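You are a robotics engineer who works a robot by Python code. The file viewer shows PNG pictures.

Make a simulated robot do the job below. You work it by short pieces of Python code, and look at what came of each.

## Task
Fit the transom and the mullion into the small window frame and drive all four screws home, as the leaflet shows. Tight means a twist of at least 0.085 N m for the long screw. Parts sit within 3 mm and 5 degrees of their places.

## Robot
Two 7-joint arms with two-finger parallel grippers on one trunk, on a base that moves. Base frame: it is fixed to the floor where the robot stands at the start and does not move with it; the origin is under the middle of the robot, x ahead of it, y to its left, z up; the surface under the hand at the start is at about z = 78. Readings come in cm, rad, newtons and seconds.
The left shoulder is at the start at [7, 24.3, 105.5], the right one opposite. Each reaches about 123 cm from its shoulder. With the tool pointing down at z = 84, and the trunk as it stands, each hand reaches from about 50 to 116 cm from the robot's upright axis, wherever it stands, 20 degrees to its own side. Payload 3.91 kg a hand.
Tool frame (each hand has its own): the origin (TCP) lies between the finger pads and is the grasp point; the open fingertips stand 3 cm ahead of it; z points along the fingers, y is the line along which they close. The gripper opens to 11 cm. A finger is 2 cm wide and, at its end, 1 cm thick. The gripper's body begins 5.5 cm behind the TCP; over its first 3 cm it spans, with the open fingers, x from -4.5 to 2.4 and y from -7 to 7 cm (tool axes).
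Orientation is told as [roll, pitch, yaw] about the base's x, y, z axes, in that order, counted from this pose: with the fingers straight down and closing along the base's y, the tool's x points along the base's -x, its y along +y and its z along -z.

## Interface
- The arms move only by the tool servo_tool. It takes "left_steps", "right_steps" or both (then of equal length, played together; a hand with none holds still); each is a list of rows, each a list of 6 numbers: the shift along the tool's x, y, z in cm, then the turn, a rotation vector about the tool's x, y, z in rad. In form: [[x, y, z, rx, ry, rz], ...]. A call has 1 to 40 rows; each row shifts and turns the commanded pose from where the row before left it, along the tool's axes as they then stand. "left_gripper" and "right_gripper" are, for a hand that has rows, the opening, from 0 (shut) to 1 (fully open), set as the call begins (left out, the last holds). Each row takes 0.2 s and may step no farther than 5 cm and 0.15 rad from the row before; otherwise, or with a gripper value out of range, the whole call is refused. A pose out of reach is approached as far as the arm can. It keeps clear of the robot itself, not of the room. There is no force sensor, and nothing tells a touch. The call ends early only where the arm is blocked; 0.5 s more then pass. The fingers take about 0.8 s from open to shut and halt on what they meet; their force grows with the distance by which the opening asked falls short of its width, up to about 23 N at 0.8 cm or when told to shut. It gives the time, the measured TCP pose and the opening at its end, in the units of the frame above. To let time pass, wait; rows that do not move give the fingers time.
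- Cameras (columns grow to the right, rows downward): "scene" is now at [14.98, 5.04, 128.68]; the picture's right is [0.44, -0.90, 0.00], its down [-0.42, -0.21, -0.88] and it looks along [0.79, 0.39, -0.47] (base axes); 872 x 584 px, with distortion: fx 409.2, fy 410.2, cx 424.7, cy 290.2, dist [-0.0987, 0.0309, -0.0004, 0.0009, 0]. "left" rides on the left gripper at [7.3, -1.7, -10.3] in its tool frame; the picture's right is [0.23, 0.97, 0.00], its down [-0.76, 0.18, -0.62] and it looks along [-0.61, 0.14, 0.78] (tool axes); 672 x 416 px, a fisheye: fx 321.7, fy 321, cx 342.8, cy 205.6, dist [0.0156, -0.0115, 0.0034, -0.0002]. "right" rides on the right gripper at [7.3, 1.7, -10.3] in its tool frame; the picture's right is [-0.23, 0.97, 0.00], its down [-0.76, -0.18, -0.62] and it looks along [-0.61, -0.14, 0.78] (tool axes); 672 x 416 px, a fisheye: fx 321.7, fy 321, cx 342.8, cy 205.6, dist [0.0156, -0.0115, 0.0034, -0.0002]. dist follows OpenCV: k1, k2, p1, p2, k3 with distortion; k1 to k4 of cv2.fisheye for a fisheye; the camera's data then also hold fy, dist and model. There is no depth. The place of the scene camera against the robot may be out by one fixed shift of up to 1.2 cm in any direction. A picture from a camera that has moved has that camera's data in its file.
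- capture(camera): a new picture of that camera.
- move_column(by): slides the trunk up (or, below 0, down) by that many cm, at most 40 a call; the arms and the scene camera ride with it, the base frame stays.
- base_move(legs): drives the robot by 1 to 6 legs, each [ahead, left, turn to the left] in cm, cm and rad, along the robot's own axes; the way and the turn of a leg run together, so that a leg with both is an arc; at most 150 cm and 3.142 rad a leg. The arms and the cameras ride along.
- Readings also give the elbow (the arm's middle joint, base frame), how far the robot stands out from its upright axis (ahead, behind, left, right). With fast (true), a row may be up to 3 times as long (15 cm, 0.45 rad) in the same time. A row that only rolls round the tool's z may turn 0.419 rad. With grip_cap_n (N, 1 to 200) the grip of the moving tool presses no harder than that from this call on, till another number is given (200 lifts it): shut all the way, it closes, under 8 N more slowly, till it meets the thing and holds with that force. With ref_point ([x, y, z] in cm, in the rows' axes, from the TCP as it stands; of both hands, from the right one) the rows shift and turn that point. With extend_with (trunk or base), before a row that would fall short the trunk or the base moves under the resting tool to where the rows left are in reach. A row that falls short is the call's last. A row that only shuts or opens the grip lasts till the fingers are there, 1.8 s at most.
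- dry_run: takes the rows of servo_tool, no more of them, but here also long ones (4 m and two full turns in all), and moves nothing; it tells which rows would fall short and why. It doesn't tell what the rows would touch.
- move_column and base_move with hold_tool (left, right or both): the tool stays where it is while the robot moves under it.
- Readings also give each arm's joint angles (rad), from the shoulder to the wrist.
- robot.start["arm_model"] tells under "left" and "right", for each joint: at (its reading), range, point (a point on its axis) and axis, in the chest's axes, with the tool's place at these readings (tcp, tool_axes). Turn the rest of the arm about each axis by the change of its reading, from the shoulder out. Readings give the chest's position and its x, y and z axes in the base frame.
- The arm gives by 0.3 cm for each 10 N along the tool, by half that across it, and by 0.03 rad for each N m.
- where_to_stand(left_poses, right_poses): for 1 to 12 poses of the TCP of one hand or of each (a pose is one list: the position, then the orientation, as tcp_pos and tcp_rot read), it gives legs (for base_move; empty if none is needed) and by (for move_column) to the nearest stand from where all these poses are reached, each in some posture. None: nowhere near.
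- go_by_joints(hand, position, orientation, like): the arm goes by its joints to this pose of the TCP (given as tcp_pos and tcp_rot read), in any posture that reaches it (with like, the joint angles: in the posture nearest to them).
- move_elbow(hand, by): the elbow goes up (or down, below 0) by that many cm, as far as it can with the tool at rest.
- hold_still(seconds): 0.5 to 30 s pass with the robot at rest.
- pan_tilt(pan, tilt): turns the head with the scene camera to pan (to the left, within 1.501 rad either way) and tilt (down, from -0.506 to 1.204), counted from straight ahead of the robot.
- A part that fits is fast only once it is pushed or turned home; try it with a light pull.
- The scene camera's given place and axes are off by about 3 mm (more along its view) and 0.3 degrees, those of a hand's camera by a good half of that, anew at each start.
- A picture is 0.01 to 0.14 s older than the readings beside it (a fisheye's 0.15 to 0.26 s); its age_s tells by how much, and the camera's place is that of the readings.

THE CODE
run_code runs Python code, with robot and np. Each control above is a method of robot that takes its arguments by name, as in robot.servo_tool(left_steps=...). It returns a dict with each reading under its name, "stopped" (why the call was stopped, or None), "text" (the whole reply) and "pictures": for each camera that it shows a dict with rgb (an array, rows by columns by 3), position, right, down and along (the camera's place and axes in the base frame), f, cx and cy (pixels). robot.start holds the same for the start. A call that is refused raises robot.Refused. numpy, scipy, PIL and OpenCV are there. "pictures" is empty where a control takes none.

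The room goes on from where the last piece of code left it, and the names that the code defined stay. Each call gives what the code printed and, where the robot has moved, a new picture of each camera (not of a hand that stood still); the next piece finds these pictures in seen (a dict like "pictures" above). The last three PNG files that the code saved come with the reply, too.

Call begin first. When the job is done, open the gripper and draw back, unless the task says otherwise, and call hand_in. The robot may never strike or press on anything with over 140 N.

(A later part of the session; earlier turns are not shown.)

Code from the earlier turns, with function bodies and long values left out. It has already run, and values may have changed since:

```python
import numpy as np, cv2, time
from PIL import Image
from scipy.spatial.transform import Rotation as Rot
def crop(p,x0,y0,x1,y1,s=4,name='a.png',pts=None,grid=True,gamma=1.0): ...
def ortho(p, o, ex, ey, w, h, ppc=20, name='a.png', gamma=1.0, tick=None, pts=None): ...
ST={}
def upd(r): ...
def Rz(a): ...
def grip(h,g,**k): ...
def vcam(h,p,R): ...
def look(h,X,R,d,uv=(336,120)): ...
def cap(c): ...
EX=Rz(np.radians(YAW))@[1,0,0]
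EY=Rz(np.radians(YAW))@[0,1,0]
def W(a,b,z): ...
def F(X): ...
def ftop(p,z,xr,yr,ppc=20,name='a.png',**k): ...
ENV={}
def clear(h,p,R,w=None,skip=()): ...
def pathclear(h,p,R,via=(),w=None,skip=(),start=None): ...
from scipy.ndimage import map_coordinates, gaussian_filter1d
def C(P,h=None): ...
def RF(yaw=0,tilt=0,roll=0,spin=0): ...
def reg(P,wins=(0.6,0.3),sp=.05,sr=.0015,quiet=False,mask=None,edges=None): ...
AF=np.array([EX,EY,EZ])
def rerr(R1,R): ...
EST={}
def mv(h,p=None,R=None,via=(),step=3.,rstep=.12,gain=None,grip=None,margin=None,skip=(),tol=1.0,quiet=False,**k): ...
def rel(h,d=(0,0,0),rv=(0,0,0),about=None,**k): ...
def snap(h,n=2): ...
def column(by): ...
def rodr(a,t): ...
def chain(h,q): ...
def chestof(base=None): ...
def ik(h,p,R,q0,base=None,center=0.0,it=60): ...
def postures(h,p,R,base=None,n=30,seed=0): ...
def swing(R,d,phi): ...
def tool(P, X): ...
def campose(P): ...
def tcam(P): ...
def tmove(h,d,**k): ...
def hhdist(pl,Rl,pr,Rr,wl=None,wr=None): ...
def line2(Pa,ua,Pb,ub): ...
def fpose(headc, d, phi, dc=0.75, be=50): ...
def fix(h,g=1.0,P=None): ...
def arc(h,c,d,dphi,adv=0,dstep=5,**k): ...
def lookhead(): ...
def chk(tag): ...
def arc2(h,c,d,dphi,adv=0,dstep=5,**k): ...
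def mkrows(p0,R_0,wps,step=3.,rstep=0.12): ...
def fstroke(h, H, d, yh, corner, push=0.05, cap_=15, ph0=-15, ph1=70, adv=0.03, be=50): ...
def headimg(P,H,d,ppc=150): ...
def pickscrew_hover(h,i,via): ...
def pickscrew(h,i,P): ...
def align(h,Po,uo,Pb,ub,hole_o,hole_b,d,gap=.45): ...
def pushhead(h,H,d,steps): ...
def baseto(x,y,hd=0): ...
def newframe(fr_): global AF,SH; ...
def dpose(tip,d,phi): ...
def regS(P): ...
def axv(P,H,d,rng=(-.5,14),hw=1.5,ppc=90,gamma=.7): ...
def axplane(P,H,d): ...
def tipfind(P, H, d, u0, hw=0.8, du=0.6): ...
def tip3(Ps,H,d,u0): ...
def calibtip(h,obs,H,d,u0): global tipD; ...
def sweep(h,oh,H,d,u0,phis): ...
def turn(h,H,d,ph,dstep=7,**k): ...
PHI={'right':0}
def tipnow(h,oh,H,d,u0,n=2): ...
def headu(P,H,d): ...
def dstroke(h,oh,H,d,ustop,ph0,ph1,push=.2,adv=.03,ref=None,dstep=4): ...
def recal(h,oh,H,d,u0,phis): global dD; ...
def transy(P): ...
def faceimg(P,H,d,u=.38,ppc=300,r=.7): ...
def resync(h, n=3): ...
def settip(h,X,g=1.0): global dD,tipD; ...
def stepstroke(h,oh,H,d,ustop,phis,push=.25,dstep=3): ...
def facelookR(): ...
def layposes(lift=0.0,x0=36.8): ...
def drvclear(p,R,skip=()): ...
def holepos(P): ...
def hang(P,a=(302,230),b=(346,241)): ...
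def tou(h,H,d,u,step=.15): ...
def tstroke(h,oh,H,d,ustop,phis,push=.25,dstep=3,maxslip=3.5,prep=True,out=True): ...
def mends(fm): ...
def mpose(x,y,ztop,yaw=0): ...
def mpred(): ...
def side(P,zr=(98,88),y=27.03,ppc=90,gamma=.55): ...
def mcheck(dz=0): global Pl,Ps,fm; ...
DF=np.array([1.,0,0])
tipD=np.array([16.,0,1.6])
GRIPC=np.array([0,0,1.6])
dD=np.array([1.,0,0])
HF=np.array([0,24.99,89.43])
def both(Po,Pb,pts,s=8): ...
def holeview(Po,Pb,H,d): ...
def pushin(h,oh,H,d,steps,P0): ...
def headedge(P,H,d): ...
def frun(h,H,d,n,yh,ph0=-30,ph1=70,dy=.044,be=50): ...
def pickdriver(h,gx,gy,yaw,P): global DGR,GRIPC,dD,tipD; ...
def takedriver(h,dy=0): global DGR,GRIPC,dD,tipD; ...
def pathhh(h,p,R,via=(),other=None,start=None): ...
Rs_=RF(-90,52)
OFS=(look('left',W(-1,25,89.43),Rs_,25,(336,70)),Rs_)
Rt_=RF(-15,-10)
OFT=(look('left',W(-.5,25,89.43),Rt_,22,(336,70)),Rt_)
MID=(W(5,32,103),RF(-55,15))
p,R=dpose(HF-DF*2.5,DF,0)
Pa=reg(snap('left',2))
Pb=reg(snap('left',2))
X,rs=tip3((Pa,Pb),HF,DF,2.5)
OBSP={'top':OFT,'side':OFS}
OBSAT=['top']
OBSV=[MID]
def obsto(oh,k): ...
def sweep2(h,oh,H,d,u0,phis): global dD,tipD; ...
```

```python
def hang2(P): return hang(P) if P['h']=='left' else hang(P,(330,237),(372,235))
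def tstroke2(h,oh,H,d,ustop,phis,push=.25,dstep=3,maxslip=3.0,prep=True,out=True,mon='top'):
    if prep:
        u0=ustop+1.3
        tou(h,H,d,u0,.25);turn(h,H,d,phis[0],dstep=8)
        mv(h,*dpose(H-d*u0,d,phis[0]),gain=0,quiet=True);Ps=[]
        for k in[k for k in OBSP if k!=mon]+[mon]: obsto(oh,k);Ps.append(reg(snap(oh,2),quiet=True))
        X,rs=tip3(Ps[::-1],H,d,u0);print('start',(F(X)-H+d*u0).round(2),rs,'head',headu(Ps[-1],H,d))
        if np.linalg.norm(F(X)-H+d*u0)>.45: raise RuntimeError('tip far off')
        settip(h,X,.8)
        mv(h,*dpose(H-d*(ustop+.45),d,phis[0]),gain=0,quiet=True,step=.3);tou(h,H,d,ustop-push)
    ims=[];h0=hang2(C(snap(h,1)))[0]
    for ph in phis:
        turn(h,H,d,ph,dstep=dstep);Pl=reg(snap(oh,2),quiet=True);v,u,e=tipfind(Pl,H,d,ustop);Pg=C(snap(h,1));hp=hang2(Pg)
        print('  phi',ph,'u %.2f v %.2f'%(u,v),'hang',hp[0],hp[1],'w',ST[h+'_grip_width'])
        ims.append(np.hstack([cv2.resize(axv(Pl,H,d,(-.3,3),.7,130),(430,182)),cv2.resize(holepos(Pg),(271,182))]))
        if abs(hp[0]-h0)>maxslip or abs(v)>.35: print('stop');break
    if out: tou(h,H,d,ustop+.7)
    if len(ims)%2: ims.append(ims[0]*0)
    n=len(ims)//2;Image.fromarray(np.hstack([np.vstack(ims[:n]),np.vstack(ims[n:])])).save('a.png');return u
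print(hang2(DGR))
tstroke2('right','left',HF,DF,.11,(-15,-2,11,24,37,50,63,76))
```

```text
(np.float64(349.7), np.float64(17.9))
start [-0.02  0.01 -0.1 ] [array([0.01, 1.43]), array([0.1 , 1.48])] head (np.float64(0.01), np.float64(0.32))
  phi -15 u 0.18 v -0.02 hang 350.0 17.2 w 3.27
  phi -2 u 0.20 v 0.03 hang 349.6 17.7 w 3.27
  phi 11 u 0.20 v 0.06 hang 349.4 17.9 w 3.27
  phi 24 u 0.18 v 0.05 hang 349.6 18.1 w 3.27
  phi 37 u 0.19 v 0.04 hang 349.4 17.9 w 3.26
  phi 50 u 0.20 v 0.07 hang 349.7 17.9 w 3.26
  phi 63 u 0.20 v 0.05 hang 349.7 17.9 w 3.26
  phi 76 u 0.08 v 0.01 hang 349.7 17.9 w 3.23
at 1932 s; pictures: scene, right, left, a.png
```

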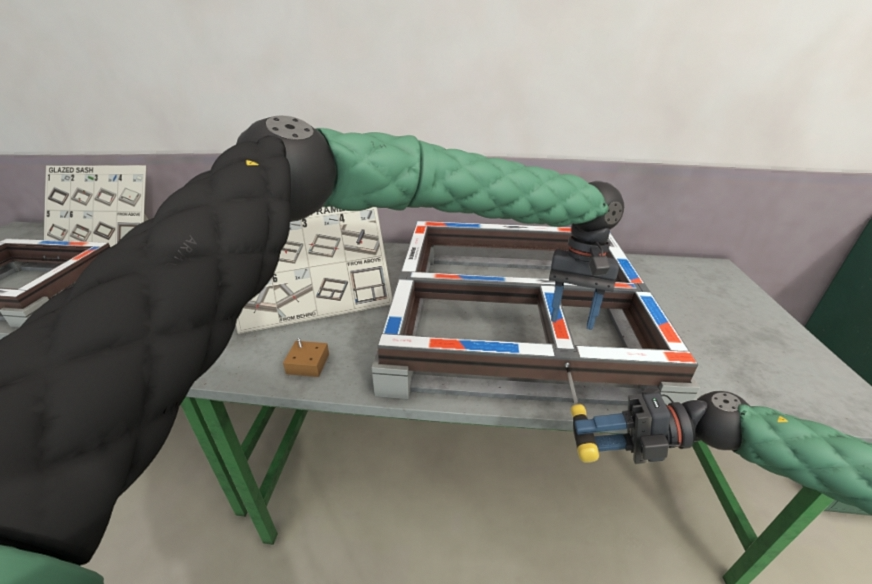

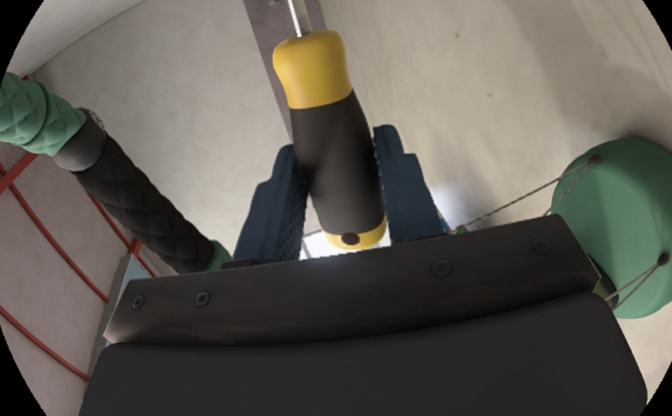

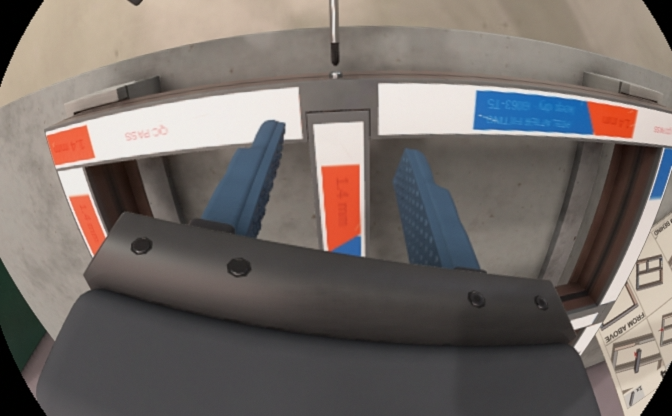

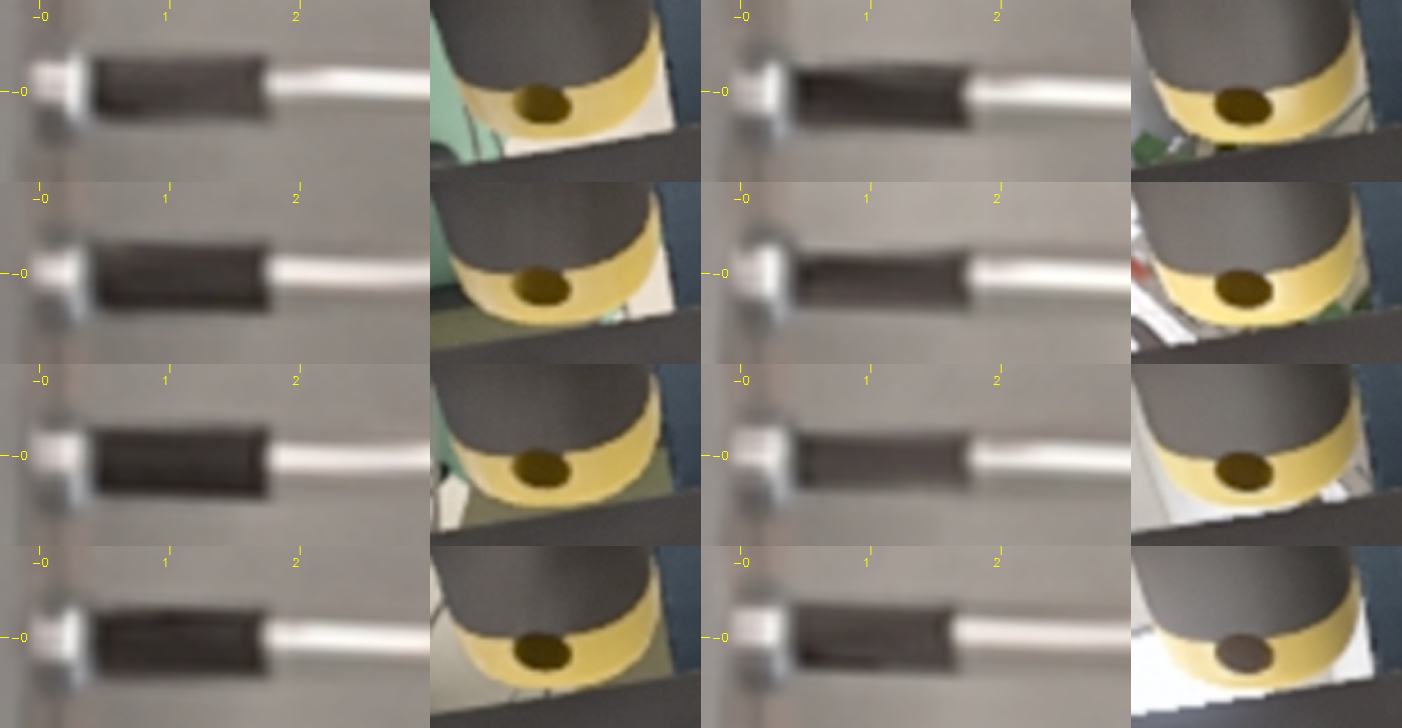

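```python
tstroke2('right','left',HF,DF,.10,(-16,-3,10,23,36,49,62,76),push=.22)
```

```text
start [-0.16 -0.19  0.04] [array([-0.19,  1.56]), array([-0.12,  1.52])] head (np.float64(0.02), np.float64(0.34))
  phi -16 u 0.09 v -0.02 hang 350.5 16.7 w 3.23
  phi -3 u 0.09 v 0.05 hang 350.3 17.2 w 3.23
  phi 10 u 0.07 v 0.04 hang 350.2 17.4 w 3.23
  phi 23 u 0.09 v 0.03 hang 350.0 17.7 w 3.23
  phi 36 u 0.09 v 0.05 hang 349.8 17.7 w 3.23
  phi 49 u 0.09 v 0.05 hang 349.8 17.7 w 3.23
  phi 62 u 0.09 v 0.05 hang 349.9 17.4 w 3.23
  phi 76 u 0.09 v 0.04 hang 349.9 17.4 w 3.23
at 1966 s; pictures: scene, a.png
```

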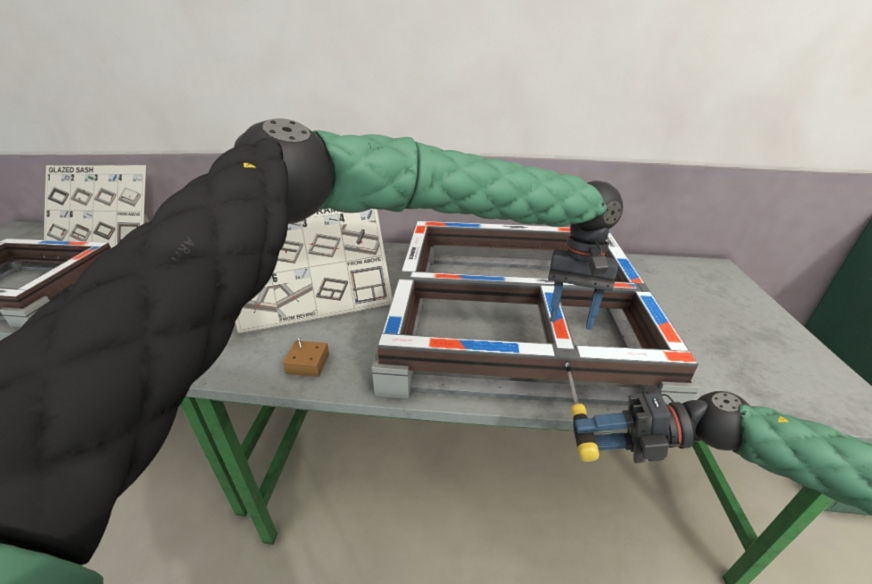

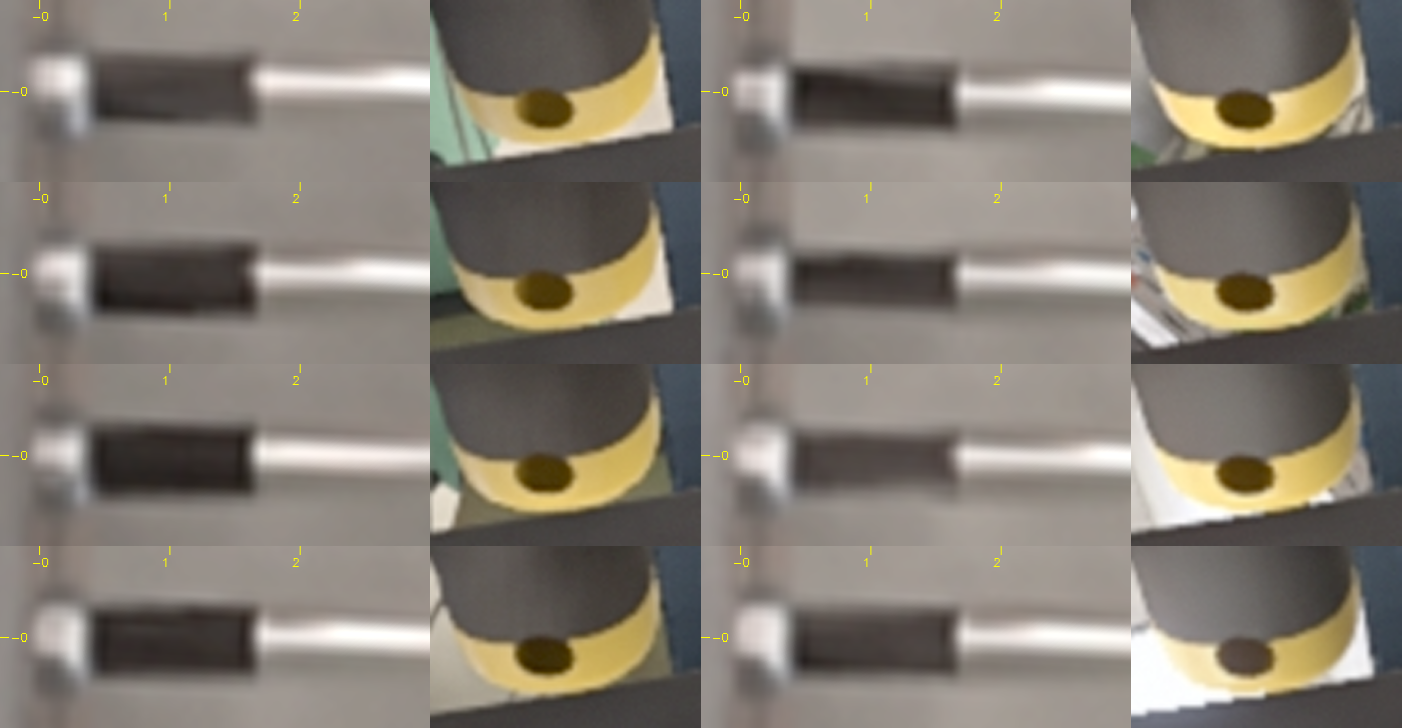

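```python
tstroke2('right','left',HF,DF,.09,(-16,-3,10,23,36,49,62,76),push=.22)
```

```text
start [-0.03 -0.18 -0.03] [array([-0.18,  1.42]), array([-0.04,  1.41])] head (np.float64(0.0), np.float64(0.33))
  phi -16 u 0.08 v -0.00 hang 350.9 16.0 w 3.23
  phi -3 u 0.07 v 0.05 hang 350.5 17.2 w 3.23
  phi 10 u 0.08 v 0.05 hang 350.5 17.2 w 3.22
  phi 23 u 0.08 v 0.06 hang 350.5 17.2 w 3.22
  phi 36 u 0.08 v 0.06 hang 350.6 16.9 w 3.22
  phi 49 u 0.09 v 0.05 hang 350.4 16.9 w 3.22
  phi 62 u 0.09 v 0.05 hang 350.0 16.7 w 3.22
  phi 76 u 0.09 v 0.05 hang 350.0 17.2 w 3.22
at 2001 s; pictures: scene, a.png
```

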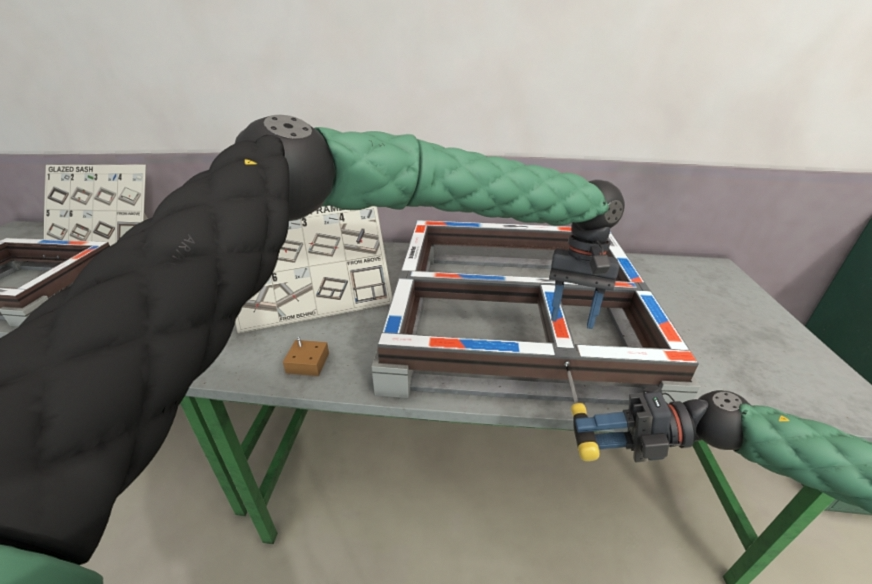

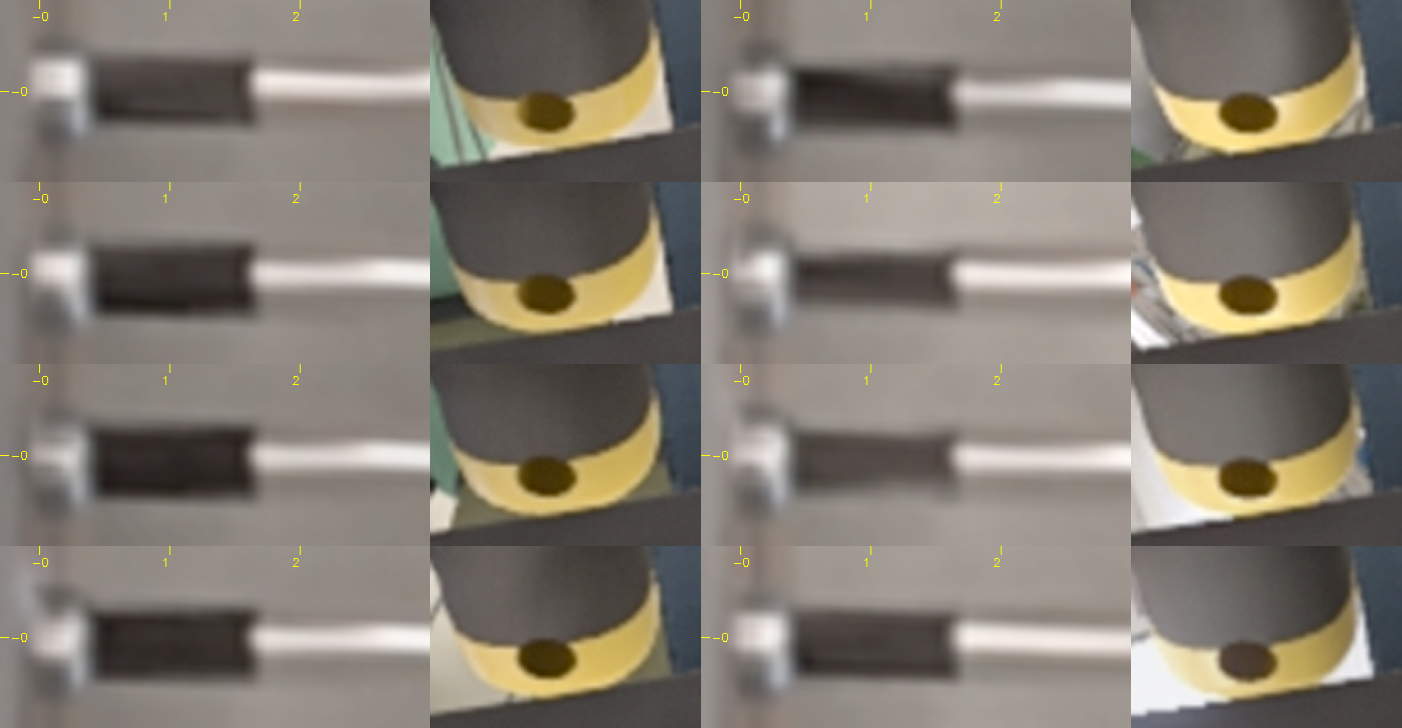

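```python
def hang2(P): return hang(P) if P['h']=='left' else hang(P,(331,239.5),(372,237.5))
tstroke2('right','left',HF,DF,.09,(-16,-3,10,23,36,49,62,76),push=.22)
```

```text
start [-0.11 -0.21 -0.25] [array([-0.21,  1.5 ]), array([0.15, 1.53])] head (np.float64(0.0), np.float64(0.32))
  phi -16 u 0.09 v 0.05 hang 351.7 17.2 w 3.21
  phi -3 u 0.07 v 0.05 hang 351.7 17.2 w 3.16
  phi 10 u 0.07 v 0.05 hang 351.7 17.7 w 3.16
  phi 23 u 0.08 v 0.05 hang 351.8 17.5 w 3.17
  phi 36 u 0.08 v 0.06 hang 351.5 17.2 w 3.17
  phi 49 u 0.08 v 0.05 hang 351.7 17.2 w 3.17
  phi 62 u 0.08 v 0.06 hang 351.4 17.0 w 3.16
  phi 76 u 0.08 v 0.05 hang 351.3 17.2 w 3.17
at 2036 s; pictures: scene, right, a.png
```

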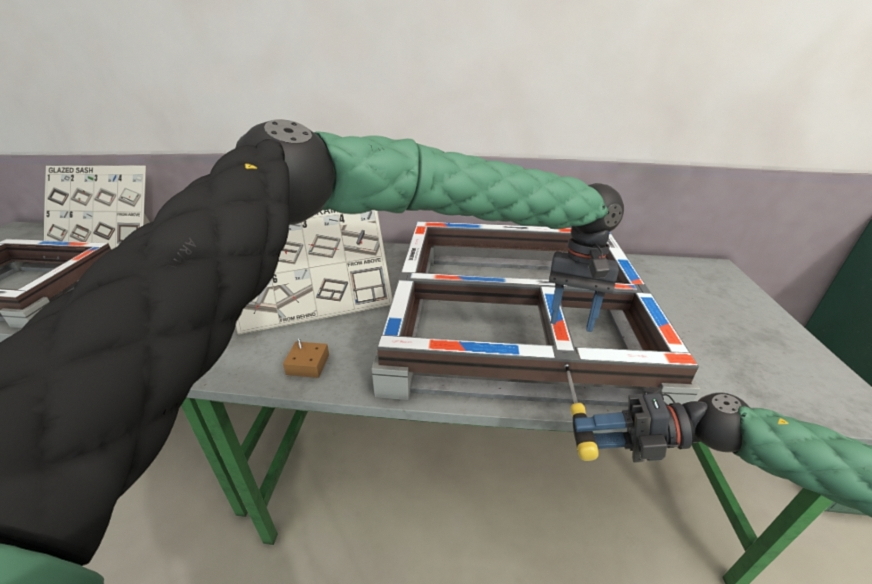

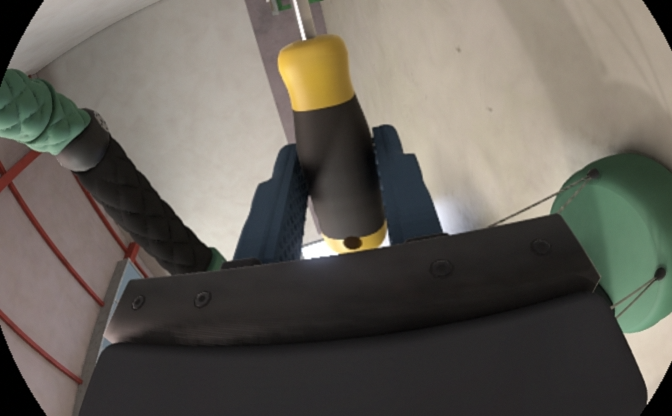

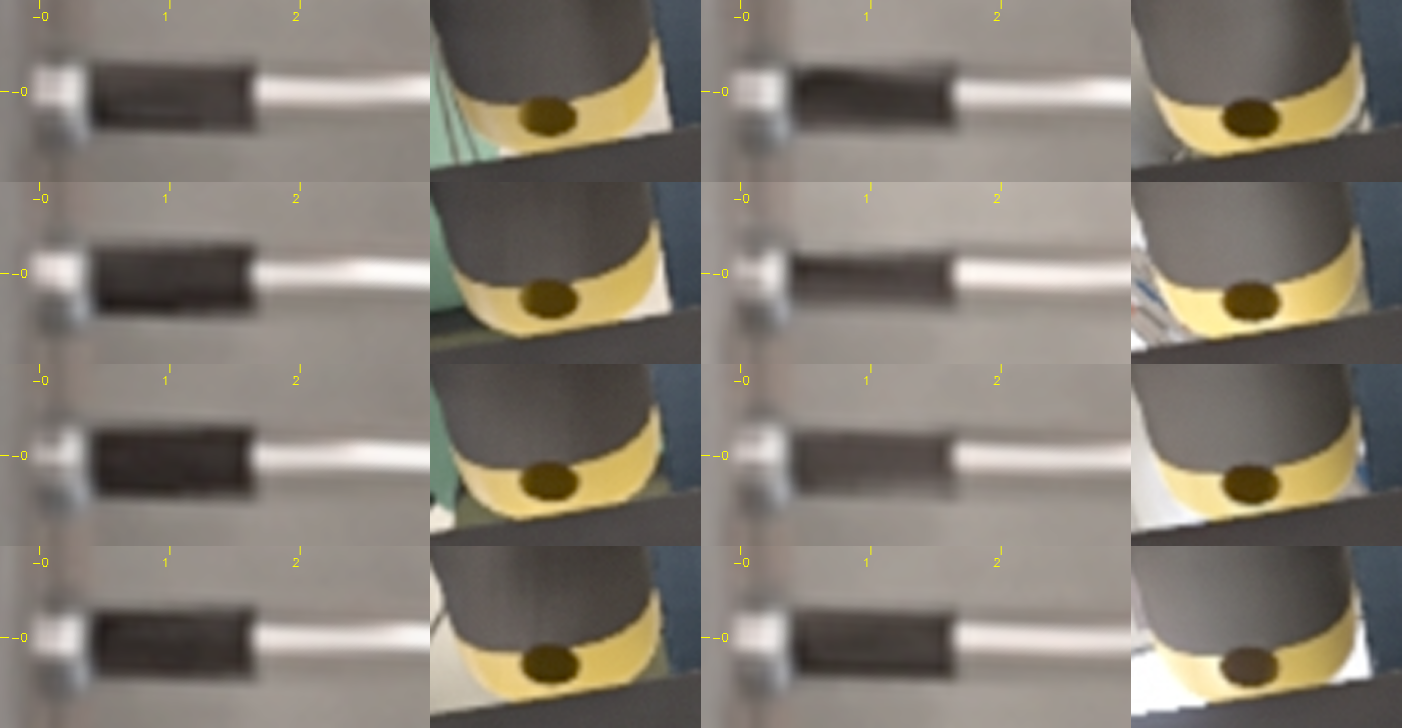

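```python
Pn=reg(snap('left',3))
def mulx(P):
    im=ortho(P,W(0,0,91.04),EX,EY,(1,4),(24,26),100,None,tick=0).astype(float).mean((0,2));xs=1+np.arange(len(im))/100
    g=gaussian_filter1d(im,3,order=1);k=np.maximum(g-.5*g.max(),0)*(xs>2.4);b=np.median(im[:80]);w=np.maximum(b-im-2,0)*(abs(xs-2)<.3)
    return 'film edge %.3f gap at %.3f dark %.2f'%((xs*k).sum()/k.sum(),(xs*w).sum()/max(w.sum(),1e-9),w.sum()/100)
print(mulx(Pb),mulx(Pn))
Image.fromarray(np.hstack([ftop(q,91.04,(-1,5),(22,28),100,None,gamma=.7) for q in(Pb,Pn)])).save('b.png')
def hang2(P): return hang(P) if P['h']=='left' else hang(P,(333,242),(372,240))
tstroke2('right','left',HF,DF,.08,(-16,-3,10,23,36,49,62,76),push=.18)
```

```text
reg n 82 med 0.08 shift F [ 0.01 -0.01  0.03] turn [-0.13  0.09 -0.08]
film edge 2.769 gap at 1.963 dark 5.39 film edge 2.716 gap at 1.925 dark 2.75
start [ 0.08 -0.23 -0.33] [array([-0.23,  1.3 ]), array([0.21, 1.32])] head (np.float64(0.02), np.float64(0.33))
  phi -16 u 0.09 v 0.05 hang 352.9 17.7 w 3.17
  phi -3 u 0.09 v 0.05 hang 352.8 17.9 w 3.17
  phi 10 u 0.10 v 0.04 hang 347.1 16.6 w 3.3
stop
at 2058 s; pictures: scene, right, b.png, a.png
```

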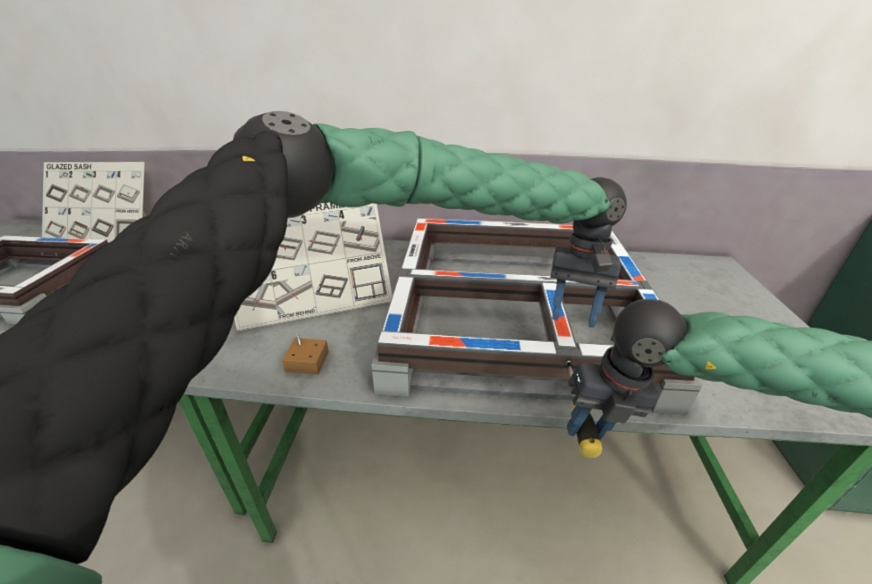

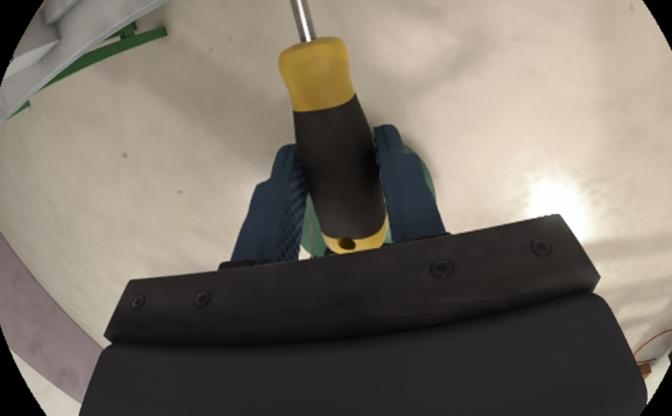

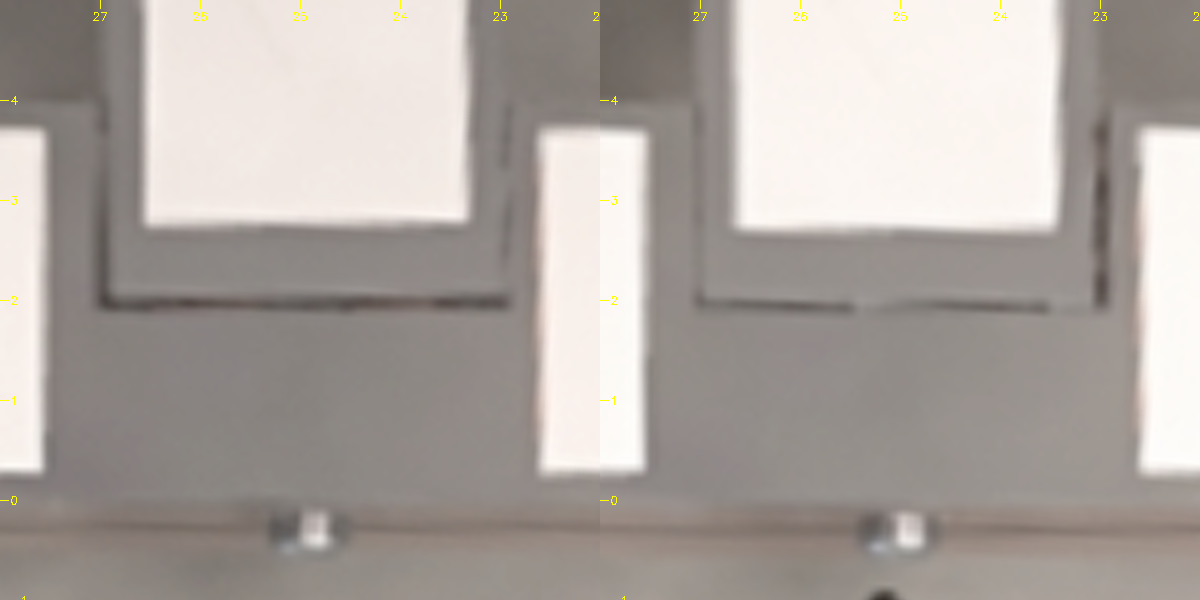

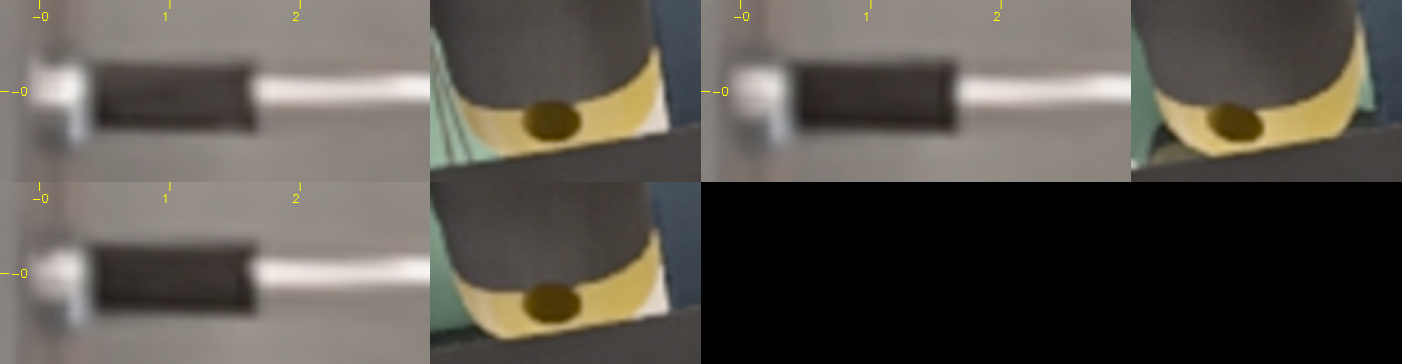

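```python
tou('right',HF,DF,1.8,.3);turn('right',HF,DF,0)
resync('right',2)
Pt=reg(snap('left',2),quiet=True);obsto('left','side');Pa=reg(snap('left',3),quiet=True)
X,rs=tip3((Pt,Pa),HF,DF,1.8);print(F(X)-HF,rs);settip('right',X,1.0);print(tipD,dD)
p,R=EST['right'];print(F(p+R@GRIPC)-HF)
im=axv(Pa,HF,DF,(0,24),3,55);cv2.line(im,(0,165),(1320,165),(0,255,0),1);Image.fromarray(im).save('a.png')
mv('left',W(-8,62,116),RF(-70,20),via=[(OFS[0]+AF.T@[0,8,5],OFS[1])],margin=4)
rel('right',(-1,0,20),step=2.5)
```

```text
resync [-0.07 -0.05 -0.01] [ 0.38 -0.46 -0.68]
[-1.801  0.043 -0.57 ] [array([0.03, 1.8 ]), array([0.54, 1.9 ])]
[15.85   0.198  2.774] [0.997 0.013 0.072]
[-17.584  -0.039  -0.012]
left aim [ -8.  62. 116.] err [-0.26 -0.07 -0.02] [-0.19 -0.13  0.24] w 5.49 q [ 1.88  0.93 -1.65  2.03  1.85 -1.29 -0.13]
right aim [-18.74  24.94 111.04] err [ 0.11 -0.02  0.07] [-0.09  0.07  0.01] w 3.33 q [ 1.66  0.98 -1.44  2.26 -1.44  1.68  1.27]
at 2073 s; pictures: scene, right, left, a.png
```

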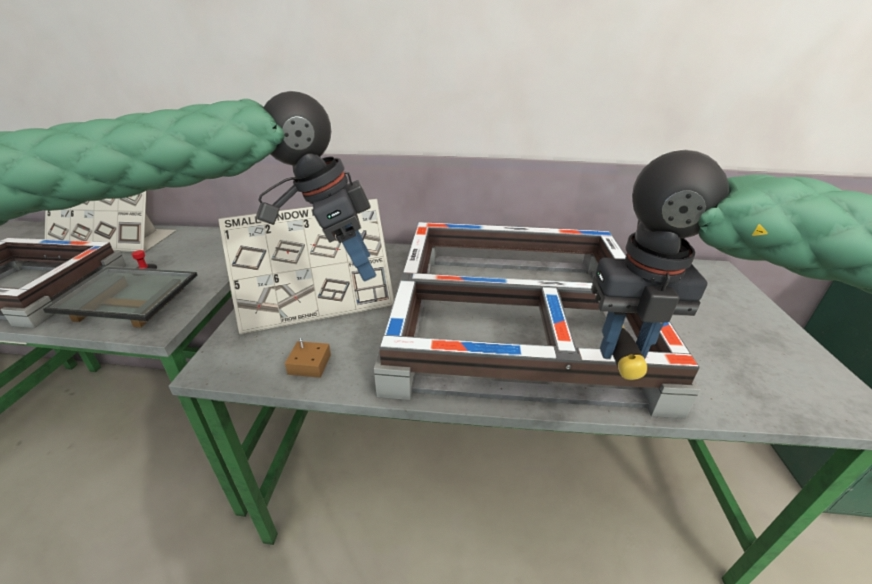

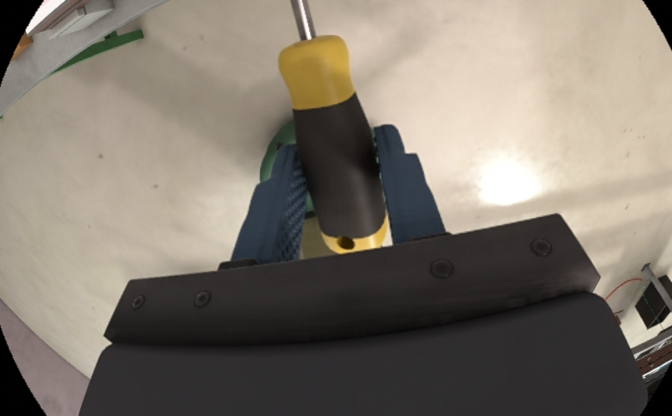

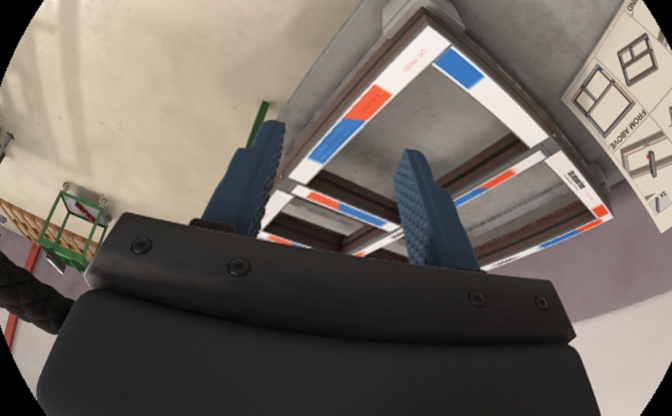

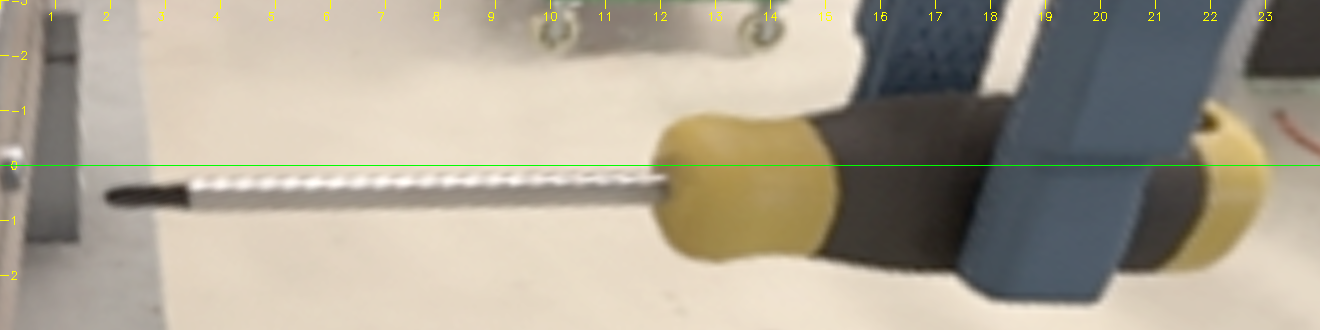

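```python
GRIPC=np.array([.1,0,1.93]);v=tipD-GRIPC;dD=v/np.linalg.norm(v)
def laypose(gx,gy,yaw=0,lift=.1,inc=4.6):
    dw=AF.T@(Rz(np.radians(yaw))@[np.cos(np.radians(inc)),0,-np.sin(np.radians(inc))])
    e1=dD;e3=np.array([0,0,1.])-e1*e1[2];e3/=np.linalg.norm(e3);Mt=np.c_[e1,np.cross(e3,e1),e3]
    w3=np.array([0,0,-1.])+dw*dw[2];w3/=np.linalg.norm(w3);R=np.c_[dw,np.cross(w3,dw),w3]@Mt.T
    return W(gx,gy,79.62+lift)-R@GRIPC,R
def laydriver(h,pl,Rl):
    mv(h,pl+[0,0,16],Rl,margin=3,step=2);resync(h,2)
    mv(h,pl+[0,0,1.5],Rl,margin=1,step=1.5,gain=0.2)
    mv(h,pl,Rl,step=.3,gain=0)
    grip(h,.325);grip(h,.36);upd(robot.hold_still(seconds=.6));grip(h,.5)
    rel(h,(0,0,4),step=1,quiet=True);rel(h,(8,0,10),step=2,margin=1)
    P=reg(snap(h,2));ftop(P,79.6,(29,55),(14,25),30,'a.png',gamma=.8);return P
baseto(-55,42)
pl,Rl=laypose(36.8,19.5,1);print(F(pl),clear('right',pl,Rl)[:3],rerr(Rl,RF(-180,0)))
mv('right',pl+[0,0,28],Rl,margin=4)
D3=laydriver('right',pl,Rl)
```

```text
base [-54.909  41.928   0.118] L [ 14.315  59.079 116.11 ] R [  3.776  22.079 111.14 ]
[36.752 19.498 81.652] [(0.5, 'finger', 'table'), (2.2, 'body', 'trans'), (3.1, 'wrist', 'trans')] [-0.004  1.534  1.721]
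right aim [ 36.75  19.5  109.65] err [0.16 0.02 0.04] [ 0.16 -0.15  0.15] w 3.33 q [ 1.63  0.65 -1.48  1.4  -1.54  1.71  0.72]
right aim [36.75 19.5  97.65] err [ 0.13  0.04 -0.02] [0.09 0.07 0.2 ] w 3.33 q [ 1.52  0.66 -1.52  1.4  -1.61  1.59  0.72]
resync [ 0.11 -0.08 -0.13] [ 0.01 -0.12  0.17]
right aim [36.75 19.5  83.15] err [ 0.02 -0.13  0.02] [-0.08  0.18 -0.31] w 3.33 q [ 1.37  0.63 -1.57  1.35 -1.69  1.44  0.7 ]
right aim [36.75 19.5  81.65] err [0.04 0.05 0.02] [-0.08  0.18 -0.31] w 3.33 q [ 1.36  0.63 -1.57  1.34 -1.7   1.42  0.7 ]
right width 3.54
right width 3.93
right width 5.56
right aim [44.75 19.5  95.65] err [-0.07  0.21  0.01] [-0.26  0.52 -0.3 ] w 5.56 q [ 1.5   0.52 -1.52  1.11 -1.62  1.58  0.57]
reg n 9 med 0.02 shift F [ 0.1  -0.02 -0.02] turn [ 0.05  0.09 -0.09]
at 2094 s; pictures: scene, right, left, a.png
```

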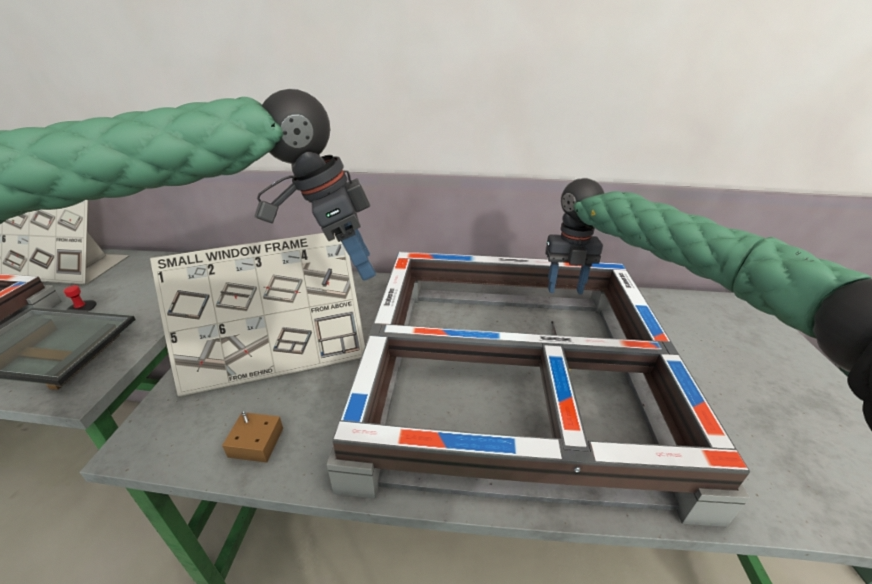

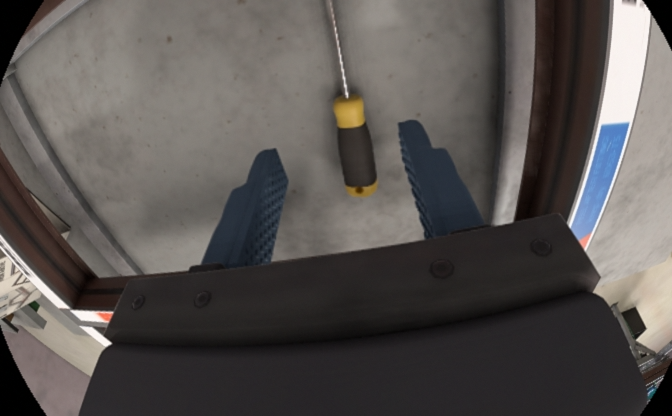

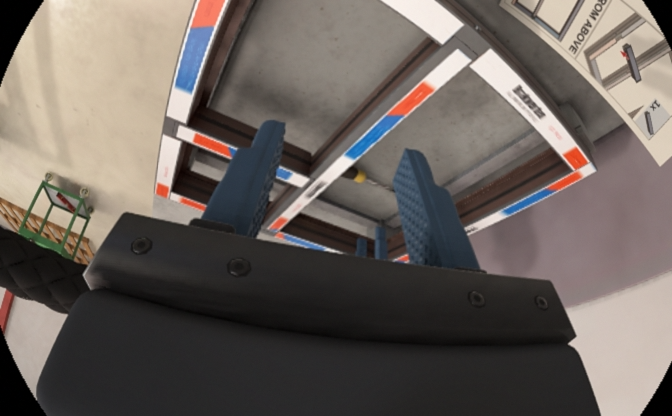

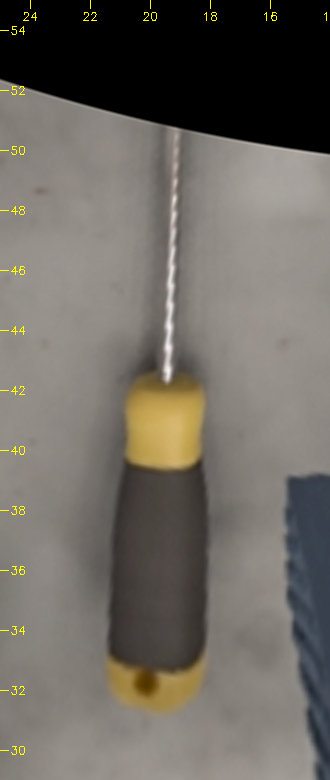

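```python
ENV['drv']=(31,53,17.5,21.8,78,81.4)
HK=np.array([30,25.03,89.45]);DK=np.array([-1.,0,0])
R=RF(-180,28);p=look('right',W(*HK),R,21,(336,70));print(F(p),clear('right',p,R)[0],ik('right',p,R,ST['right_joint angles'])[:3])
mv('right',p,R,via=[(EST['right'][0]+[0,0,5],EST['right'][1])],margin=2.5)
KA=reg(snap('right',3))
Image.fromarray(faceimg(KA,HK,DK,0,400,.8)).save('a.png')
tipD=np.array([16.,0,1.5]);GRIPC=np.array([0,0,1.6]);dD=np.array([1.,0,0])
for h,q0,bases in(('right',[1.8,.6,-1.9,1.5,-1.2,1.5,-2.2],[(-45,20,0,119),(-45,40,0,119),(-45,30,0,132),(-45,5,0,130)]),('left',[1.8,.3,-1.9,1.4,2,-1.5,1.2],[(-45,10,0,119),(-45,30,0,119),(-45,20,0,132),(-45,45,0,130)])):
  for base in bases:
    print(h,base)
    for nm,fnn in(('f',lambda ph:fpose(HK-DK*1,DK,ph)),('d',lambda ph:dpose(HK,DK,ph))):
        s=''
        for phs in((0,-30,-60),(30,60)):
            q=ik(h,*fnn(0),q0,base,center=.2)[0]
            for ph in phs:
                p,R=fnn(ph);q,e,m,el=ik(h,p,R,q,base,center=.2);s+=' | %d: e%.1f m%.2f q6 %.2f q7 %.2f'%(ph,e,m,q[5],q[6])
        print('  ',nm,s)
print([(ph,clear('right',*fpose(HK-DK*1,DK,ph),2)[1],clear('right',*dpose(HK,DK,ph),3.3)[0]) for ph in(-70,-60,-45,45,60,70)])
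```

```text
[32.716 25.111 99.255] (5.5, 'finger', 'trans') (array([ 1.486,  0.506, -1.485,  1.224, -1.323,  1.946,  0.786]), np.float64(2.722472257159963e-08), np.float64(0.06094274871569372))
right aim [32.72 25.11 99.25] err [ 0.1   0.14 -0.07] [-0.4   0.19 -0.09] w 5.56 q [ 1.63  0.51 -1.72  1.25 -1.16  1.83  0.76]
reg n 39 med 0.12 shift F [ 0.09 -0.01 -0.  ] turn [-0.07 -0.05 -0.02]
right (-45, 20, 0, 119)
   f  | 0: e0.0 m0.26 q6 1.75 q7 -2.18 | -30: e0.0 m0.38 q6 1.63 q7 -2.42 | -60: e0.0 m0.32 q6 1.64 q7 -2.68 | 30: e0.0 m0.04 q6 1.97 q7 -1.98 | 60: e6.8 m0.00 q6 2.01 q7 -1.96
   d  | 0: e0.0 m0.58 q6 1.42 q7 -2.18 | -30: e0.0 m0.68 q6 1.18 q7 -2.33 | -60: e0.0 m0.41 q6 1.11 q7 -2.59 | 30: e0.0 m0.30 q6 1.71 q7 -2.16 | 60: e0.0 m0.01 q6 2.00 q7 -2.27
right (-45, 40, 0, 119)
   f  | 0: e0.0 m0.21 q6 1.79 q7 -2.31 | -30: e0.0 m0.27 q6 1.73 q7 -2.57 | -60: e0.0 m0.21 q6 1.80 q7 -2.79 | 30: e0.0 m0.07 q6 1.93 q7 -2.08 | 60: e1.5 m0.00 q6 2.01 q7 -1.96
   d  | 0: e0.0 m0.58 q6 1.42 q7 -2.31 | -30: e0.0 m0.49 q6 1.27 q7 -2.51 | -60: e0.0 m0.27 q6 1.32 q7 -2.73 | 30: e0.0 m0.36 q6 1.65 q7 -2.21 | 60: e0.0 m0.12 q6 1.89 q7 -2.20
right (-45, 30, 0, 132)
   f  | 0: e0.0 m0.29 q6 1.71 q7 -2.30 | -30: e0.0 m0.36 q6 1.64 q7 -2.60 | -60: e0.0 m0.11 q6 1.73 q7 -2.90 | 30: e0.0 m0.11 q6 1.89 q7 -2.06 | 60: e2.9 m0.00 q6 2.01 q7 -1.94
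   d  | 0: e0.0 m0.68 q6 1.33 q7 -2.26 | -30: e0.0 m0.50 q6 1.13 q7 -2.51 | -60: e0.0 m0.17 q6 1.20 q7 -2.83 | 30: e0.0 m0.40 q6 1.61 q7 -2.17 | 60: e0.0 m0.11 q6 1.90 q7 -2.22
right (-45, 5, 0, 130)
   f  | 0: e0.0 m0.26 q6 1.75 q7 -2.22 | -30: e0.0 m0.43 q6 1.57 q7 -2.48 | -60: e0.0 m0.19 q6 1.57 q7 -2.81 | 30: e2.2 m0.00 q6 2.01 q7 -2.10 | 60: e21.5 m0.03 q6 1.97 q7 -1.85
   d  | 0: e0.0 m0.33 q6 1.37 q7 -2.20 | -30: e0.0 m0.52 q6 1.07 q7 -2.34 | -60: e0.0 m0.30 q6 0.97 q7 -2.70 | 30: e0.0 m0.02 q6 1.70 q7 -2.34 | 60: e17.5 m0.00 q6 2.01 q7 -2.33
left (-45, 10, 0, 119)
   f  | 0: e0.0 m0.19 q6 -1.82 q7 0.83 | -30: e0.0 m0.05 q6 -1.95 q7 1.06 | -60: e1.7 m0.00 q6 -2.01 q7 1.19 | 30: e0.0 m0.27 q6 -1.74 q7 0.56 | 60: e0.0 m0.25 q6 -1.76 q7 0.30
   d  | 0: e0.0 m0.53 q6 -1.48 q7 0.82 | -30: e0.0 m0.31 q6 -1.70 q7 0.92 | -60: e0.0 m0.08 q6 -1.93 q7 0.93 | 30: e0.0 m0.70 q6 -1.31 q7 0.62 | 60: e0.0 m0.69 q6 -1.32 q7 0.40
left (-45, 30, 0, 119)
   f  | 0: e0.0 m0.21 q6 -1.80 q7 0.99 | -30: e0.0 m0.01 q6 -2.00 q7 1.18 | -60: e6.5 m0.00 q6 -2.01 q7 1.20 | 30: e0.0 m0.34 q6 -1.67 q7 0.74 | 60: e0.0 m0.36 q6 -1.65 q7 0.45
   d  | 0: e0.0 m0.52 q6 -1.48 q7 0.96 | -30: e0.0 m0.26 q6 -1.74 q7 0.98 | -60: e0.5 m0.00 q6 -2.01 q7 0.87 | 30: e0.0 m0.75 q6 -1.26 q7 0.81 | 60: e0.0 m0.75 q6 -1.16 q7 0.55
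left (-45, 20, 0, 132)
   f  | 0: e0.0 m0.26 q6 -1.75 q7 0.85 | -30: e0.0 m0.09 q6 -1.92 q7 1.09 | -60: e3.1 m0.00 q6 -2.01 q7 1.21 | 30: e0.0 m0.35 q6 -1.66 q7 0.54 | 60: e0.0 m0.32 q6 -1.69 q7 0.21
   d  | 0: e0.0 m0.59 q6 -1.41 q7 0.86 | -30: e0.0 m0.34 q6 -1.67 q7 0.96 | -60: e0.0 m0.06 q6 -1.95 q7 0.90 | 30: e0.0 m0.80 q6 -1.21 q7 0.63 | 60: e0.0 m0.79 q6 -1.22 q7 0.30
left (-45, 45, 0, 130)
   f  | 0: e0.0 m0.21 q6 -1.79 q7 0.94 | -30: e2.5 m0.00 q6 -2.01 q7 1.06 | -60: e28.3 m0.00 q6 -2.01 q7 1.01 | 30: e0.0 m0.39 q6 -1.62 q7 0.68 | 60: e0.0 m0.43 q6 -1.58 q7 0.33
   d  | 0: e0.0 m0.35 q6 -1.45 q7 0.93 | -30: e0.0 m0.06 q6 -1.75 q7 0.81 | -60: e16.2 m0.00 q6 -2.01 q7 0.79 | 30: e0.0 m0.51 q6 -1.17 q7 0.80 | 60: e0.0 m0.52 q6 -1.03 q7 0.45
[(-70, (1.0, 'wrist', 'rj'), (-0.3, 'wrist', 'rj')), (-60, (3.5, 'wrist', 'rj'), (3.2, 'wrist', 'rj')), (-45, (4.6, 'body', 'trans'), (5.7, 'finger', 'drv')), (45, (4.6, 'body', 'trans'), (6.5, 'finger', 'drv')), (60, (3.0, 'cam', 'trans'), (5.2, 'cam', 'trans')), (70, (1.3, 'cam', 'trans'), (4.6, 'cam', 'trans'))]
at 2097 s; pictures: scene, right, a.png
```

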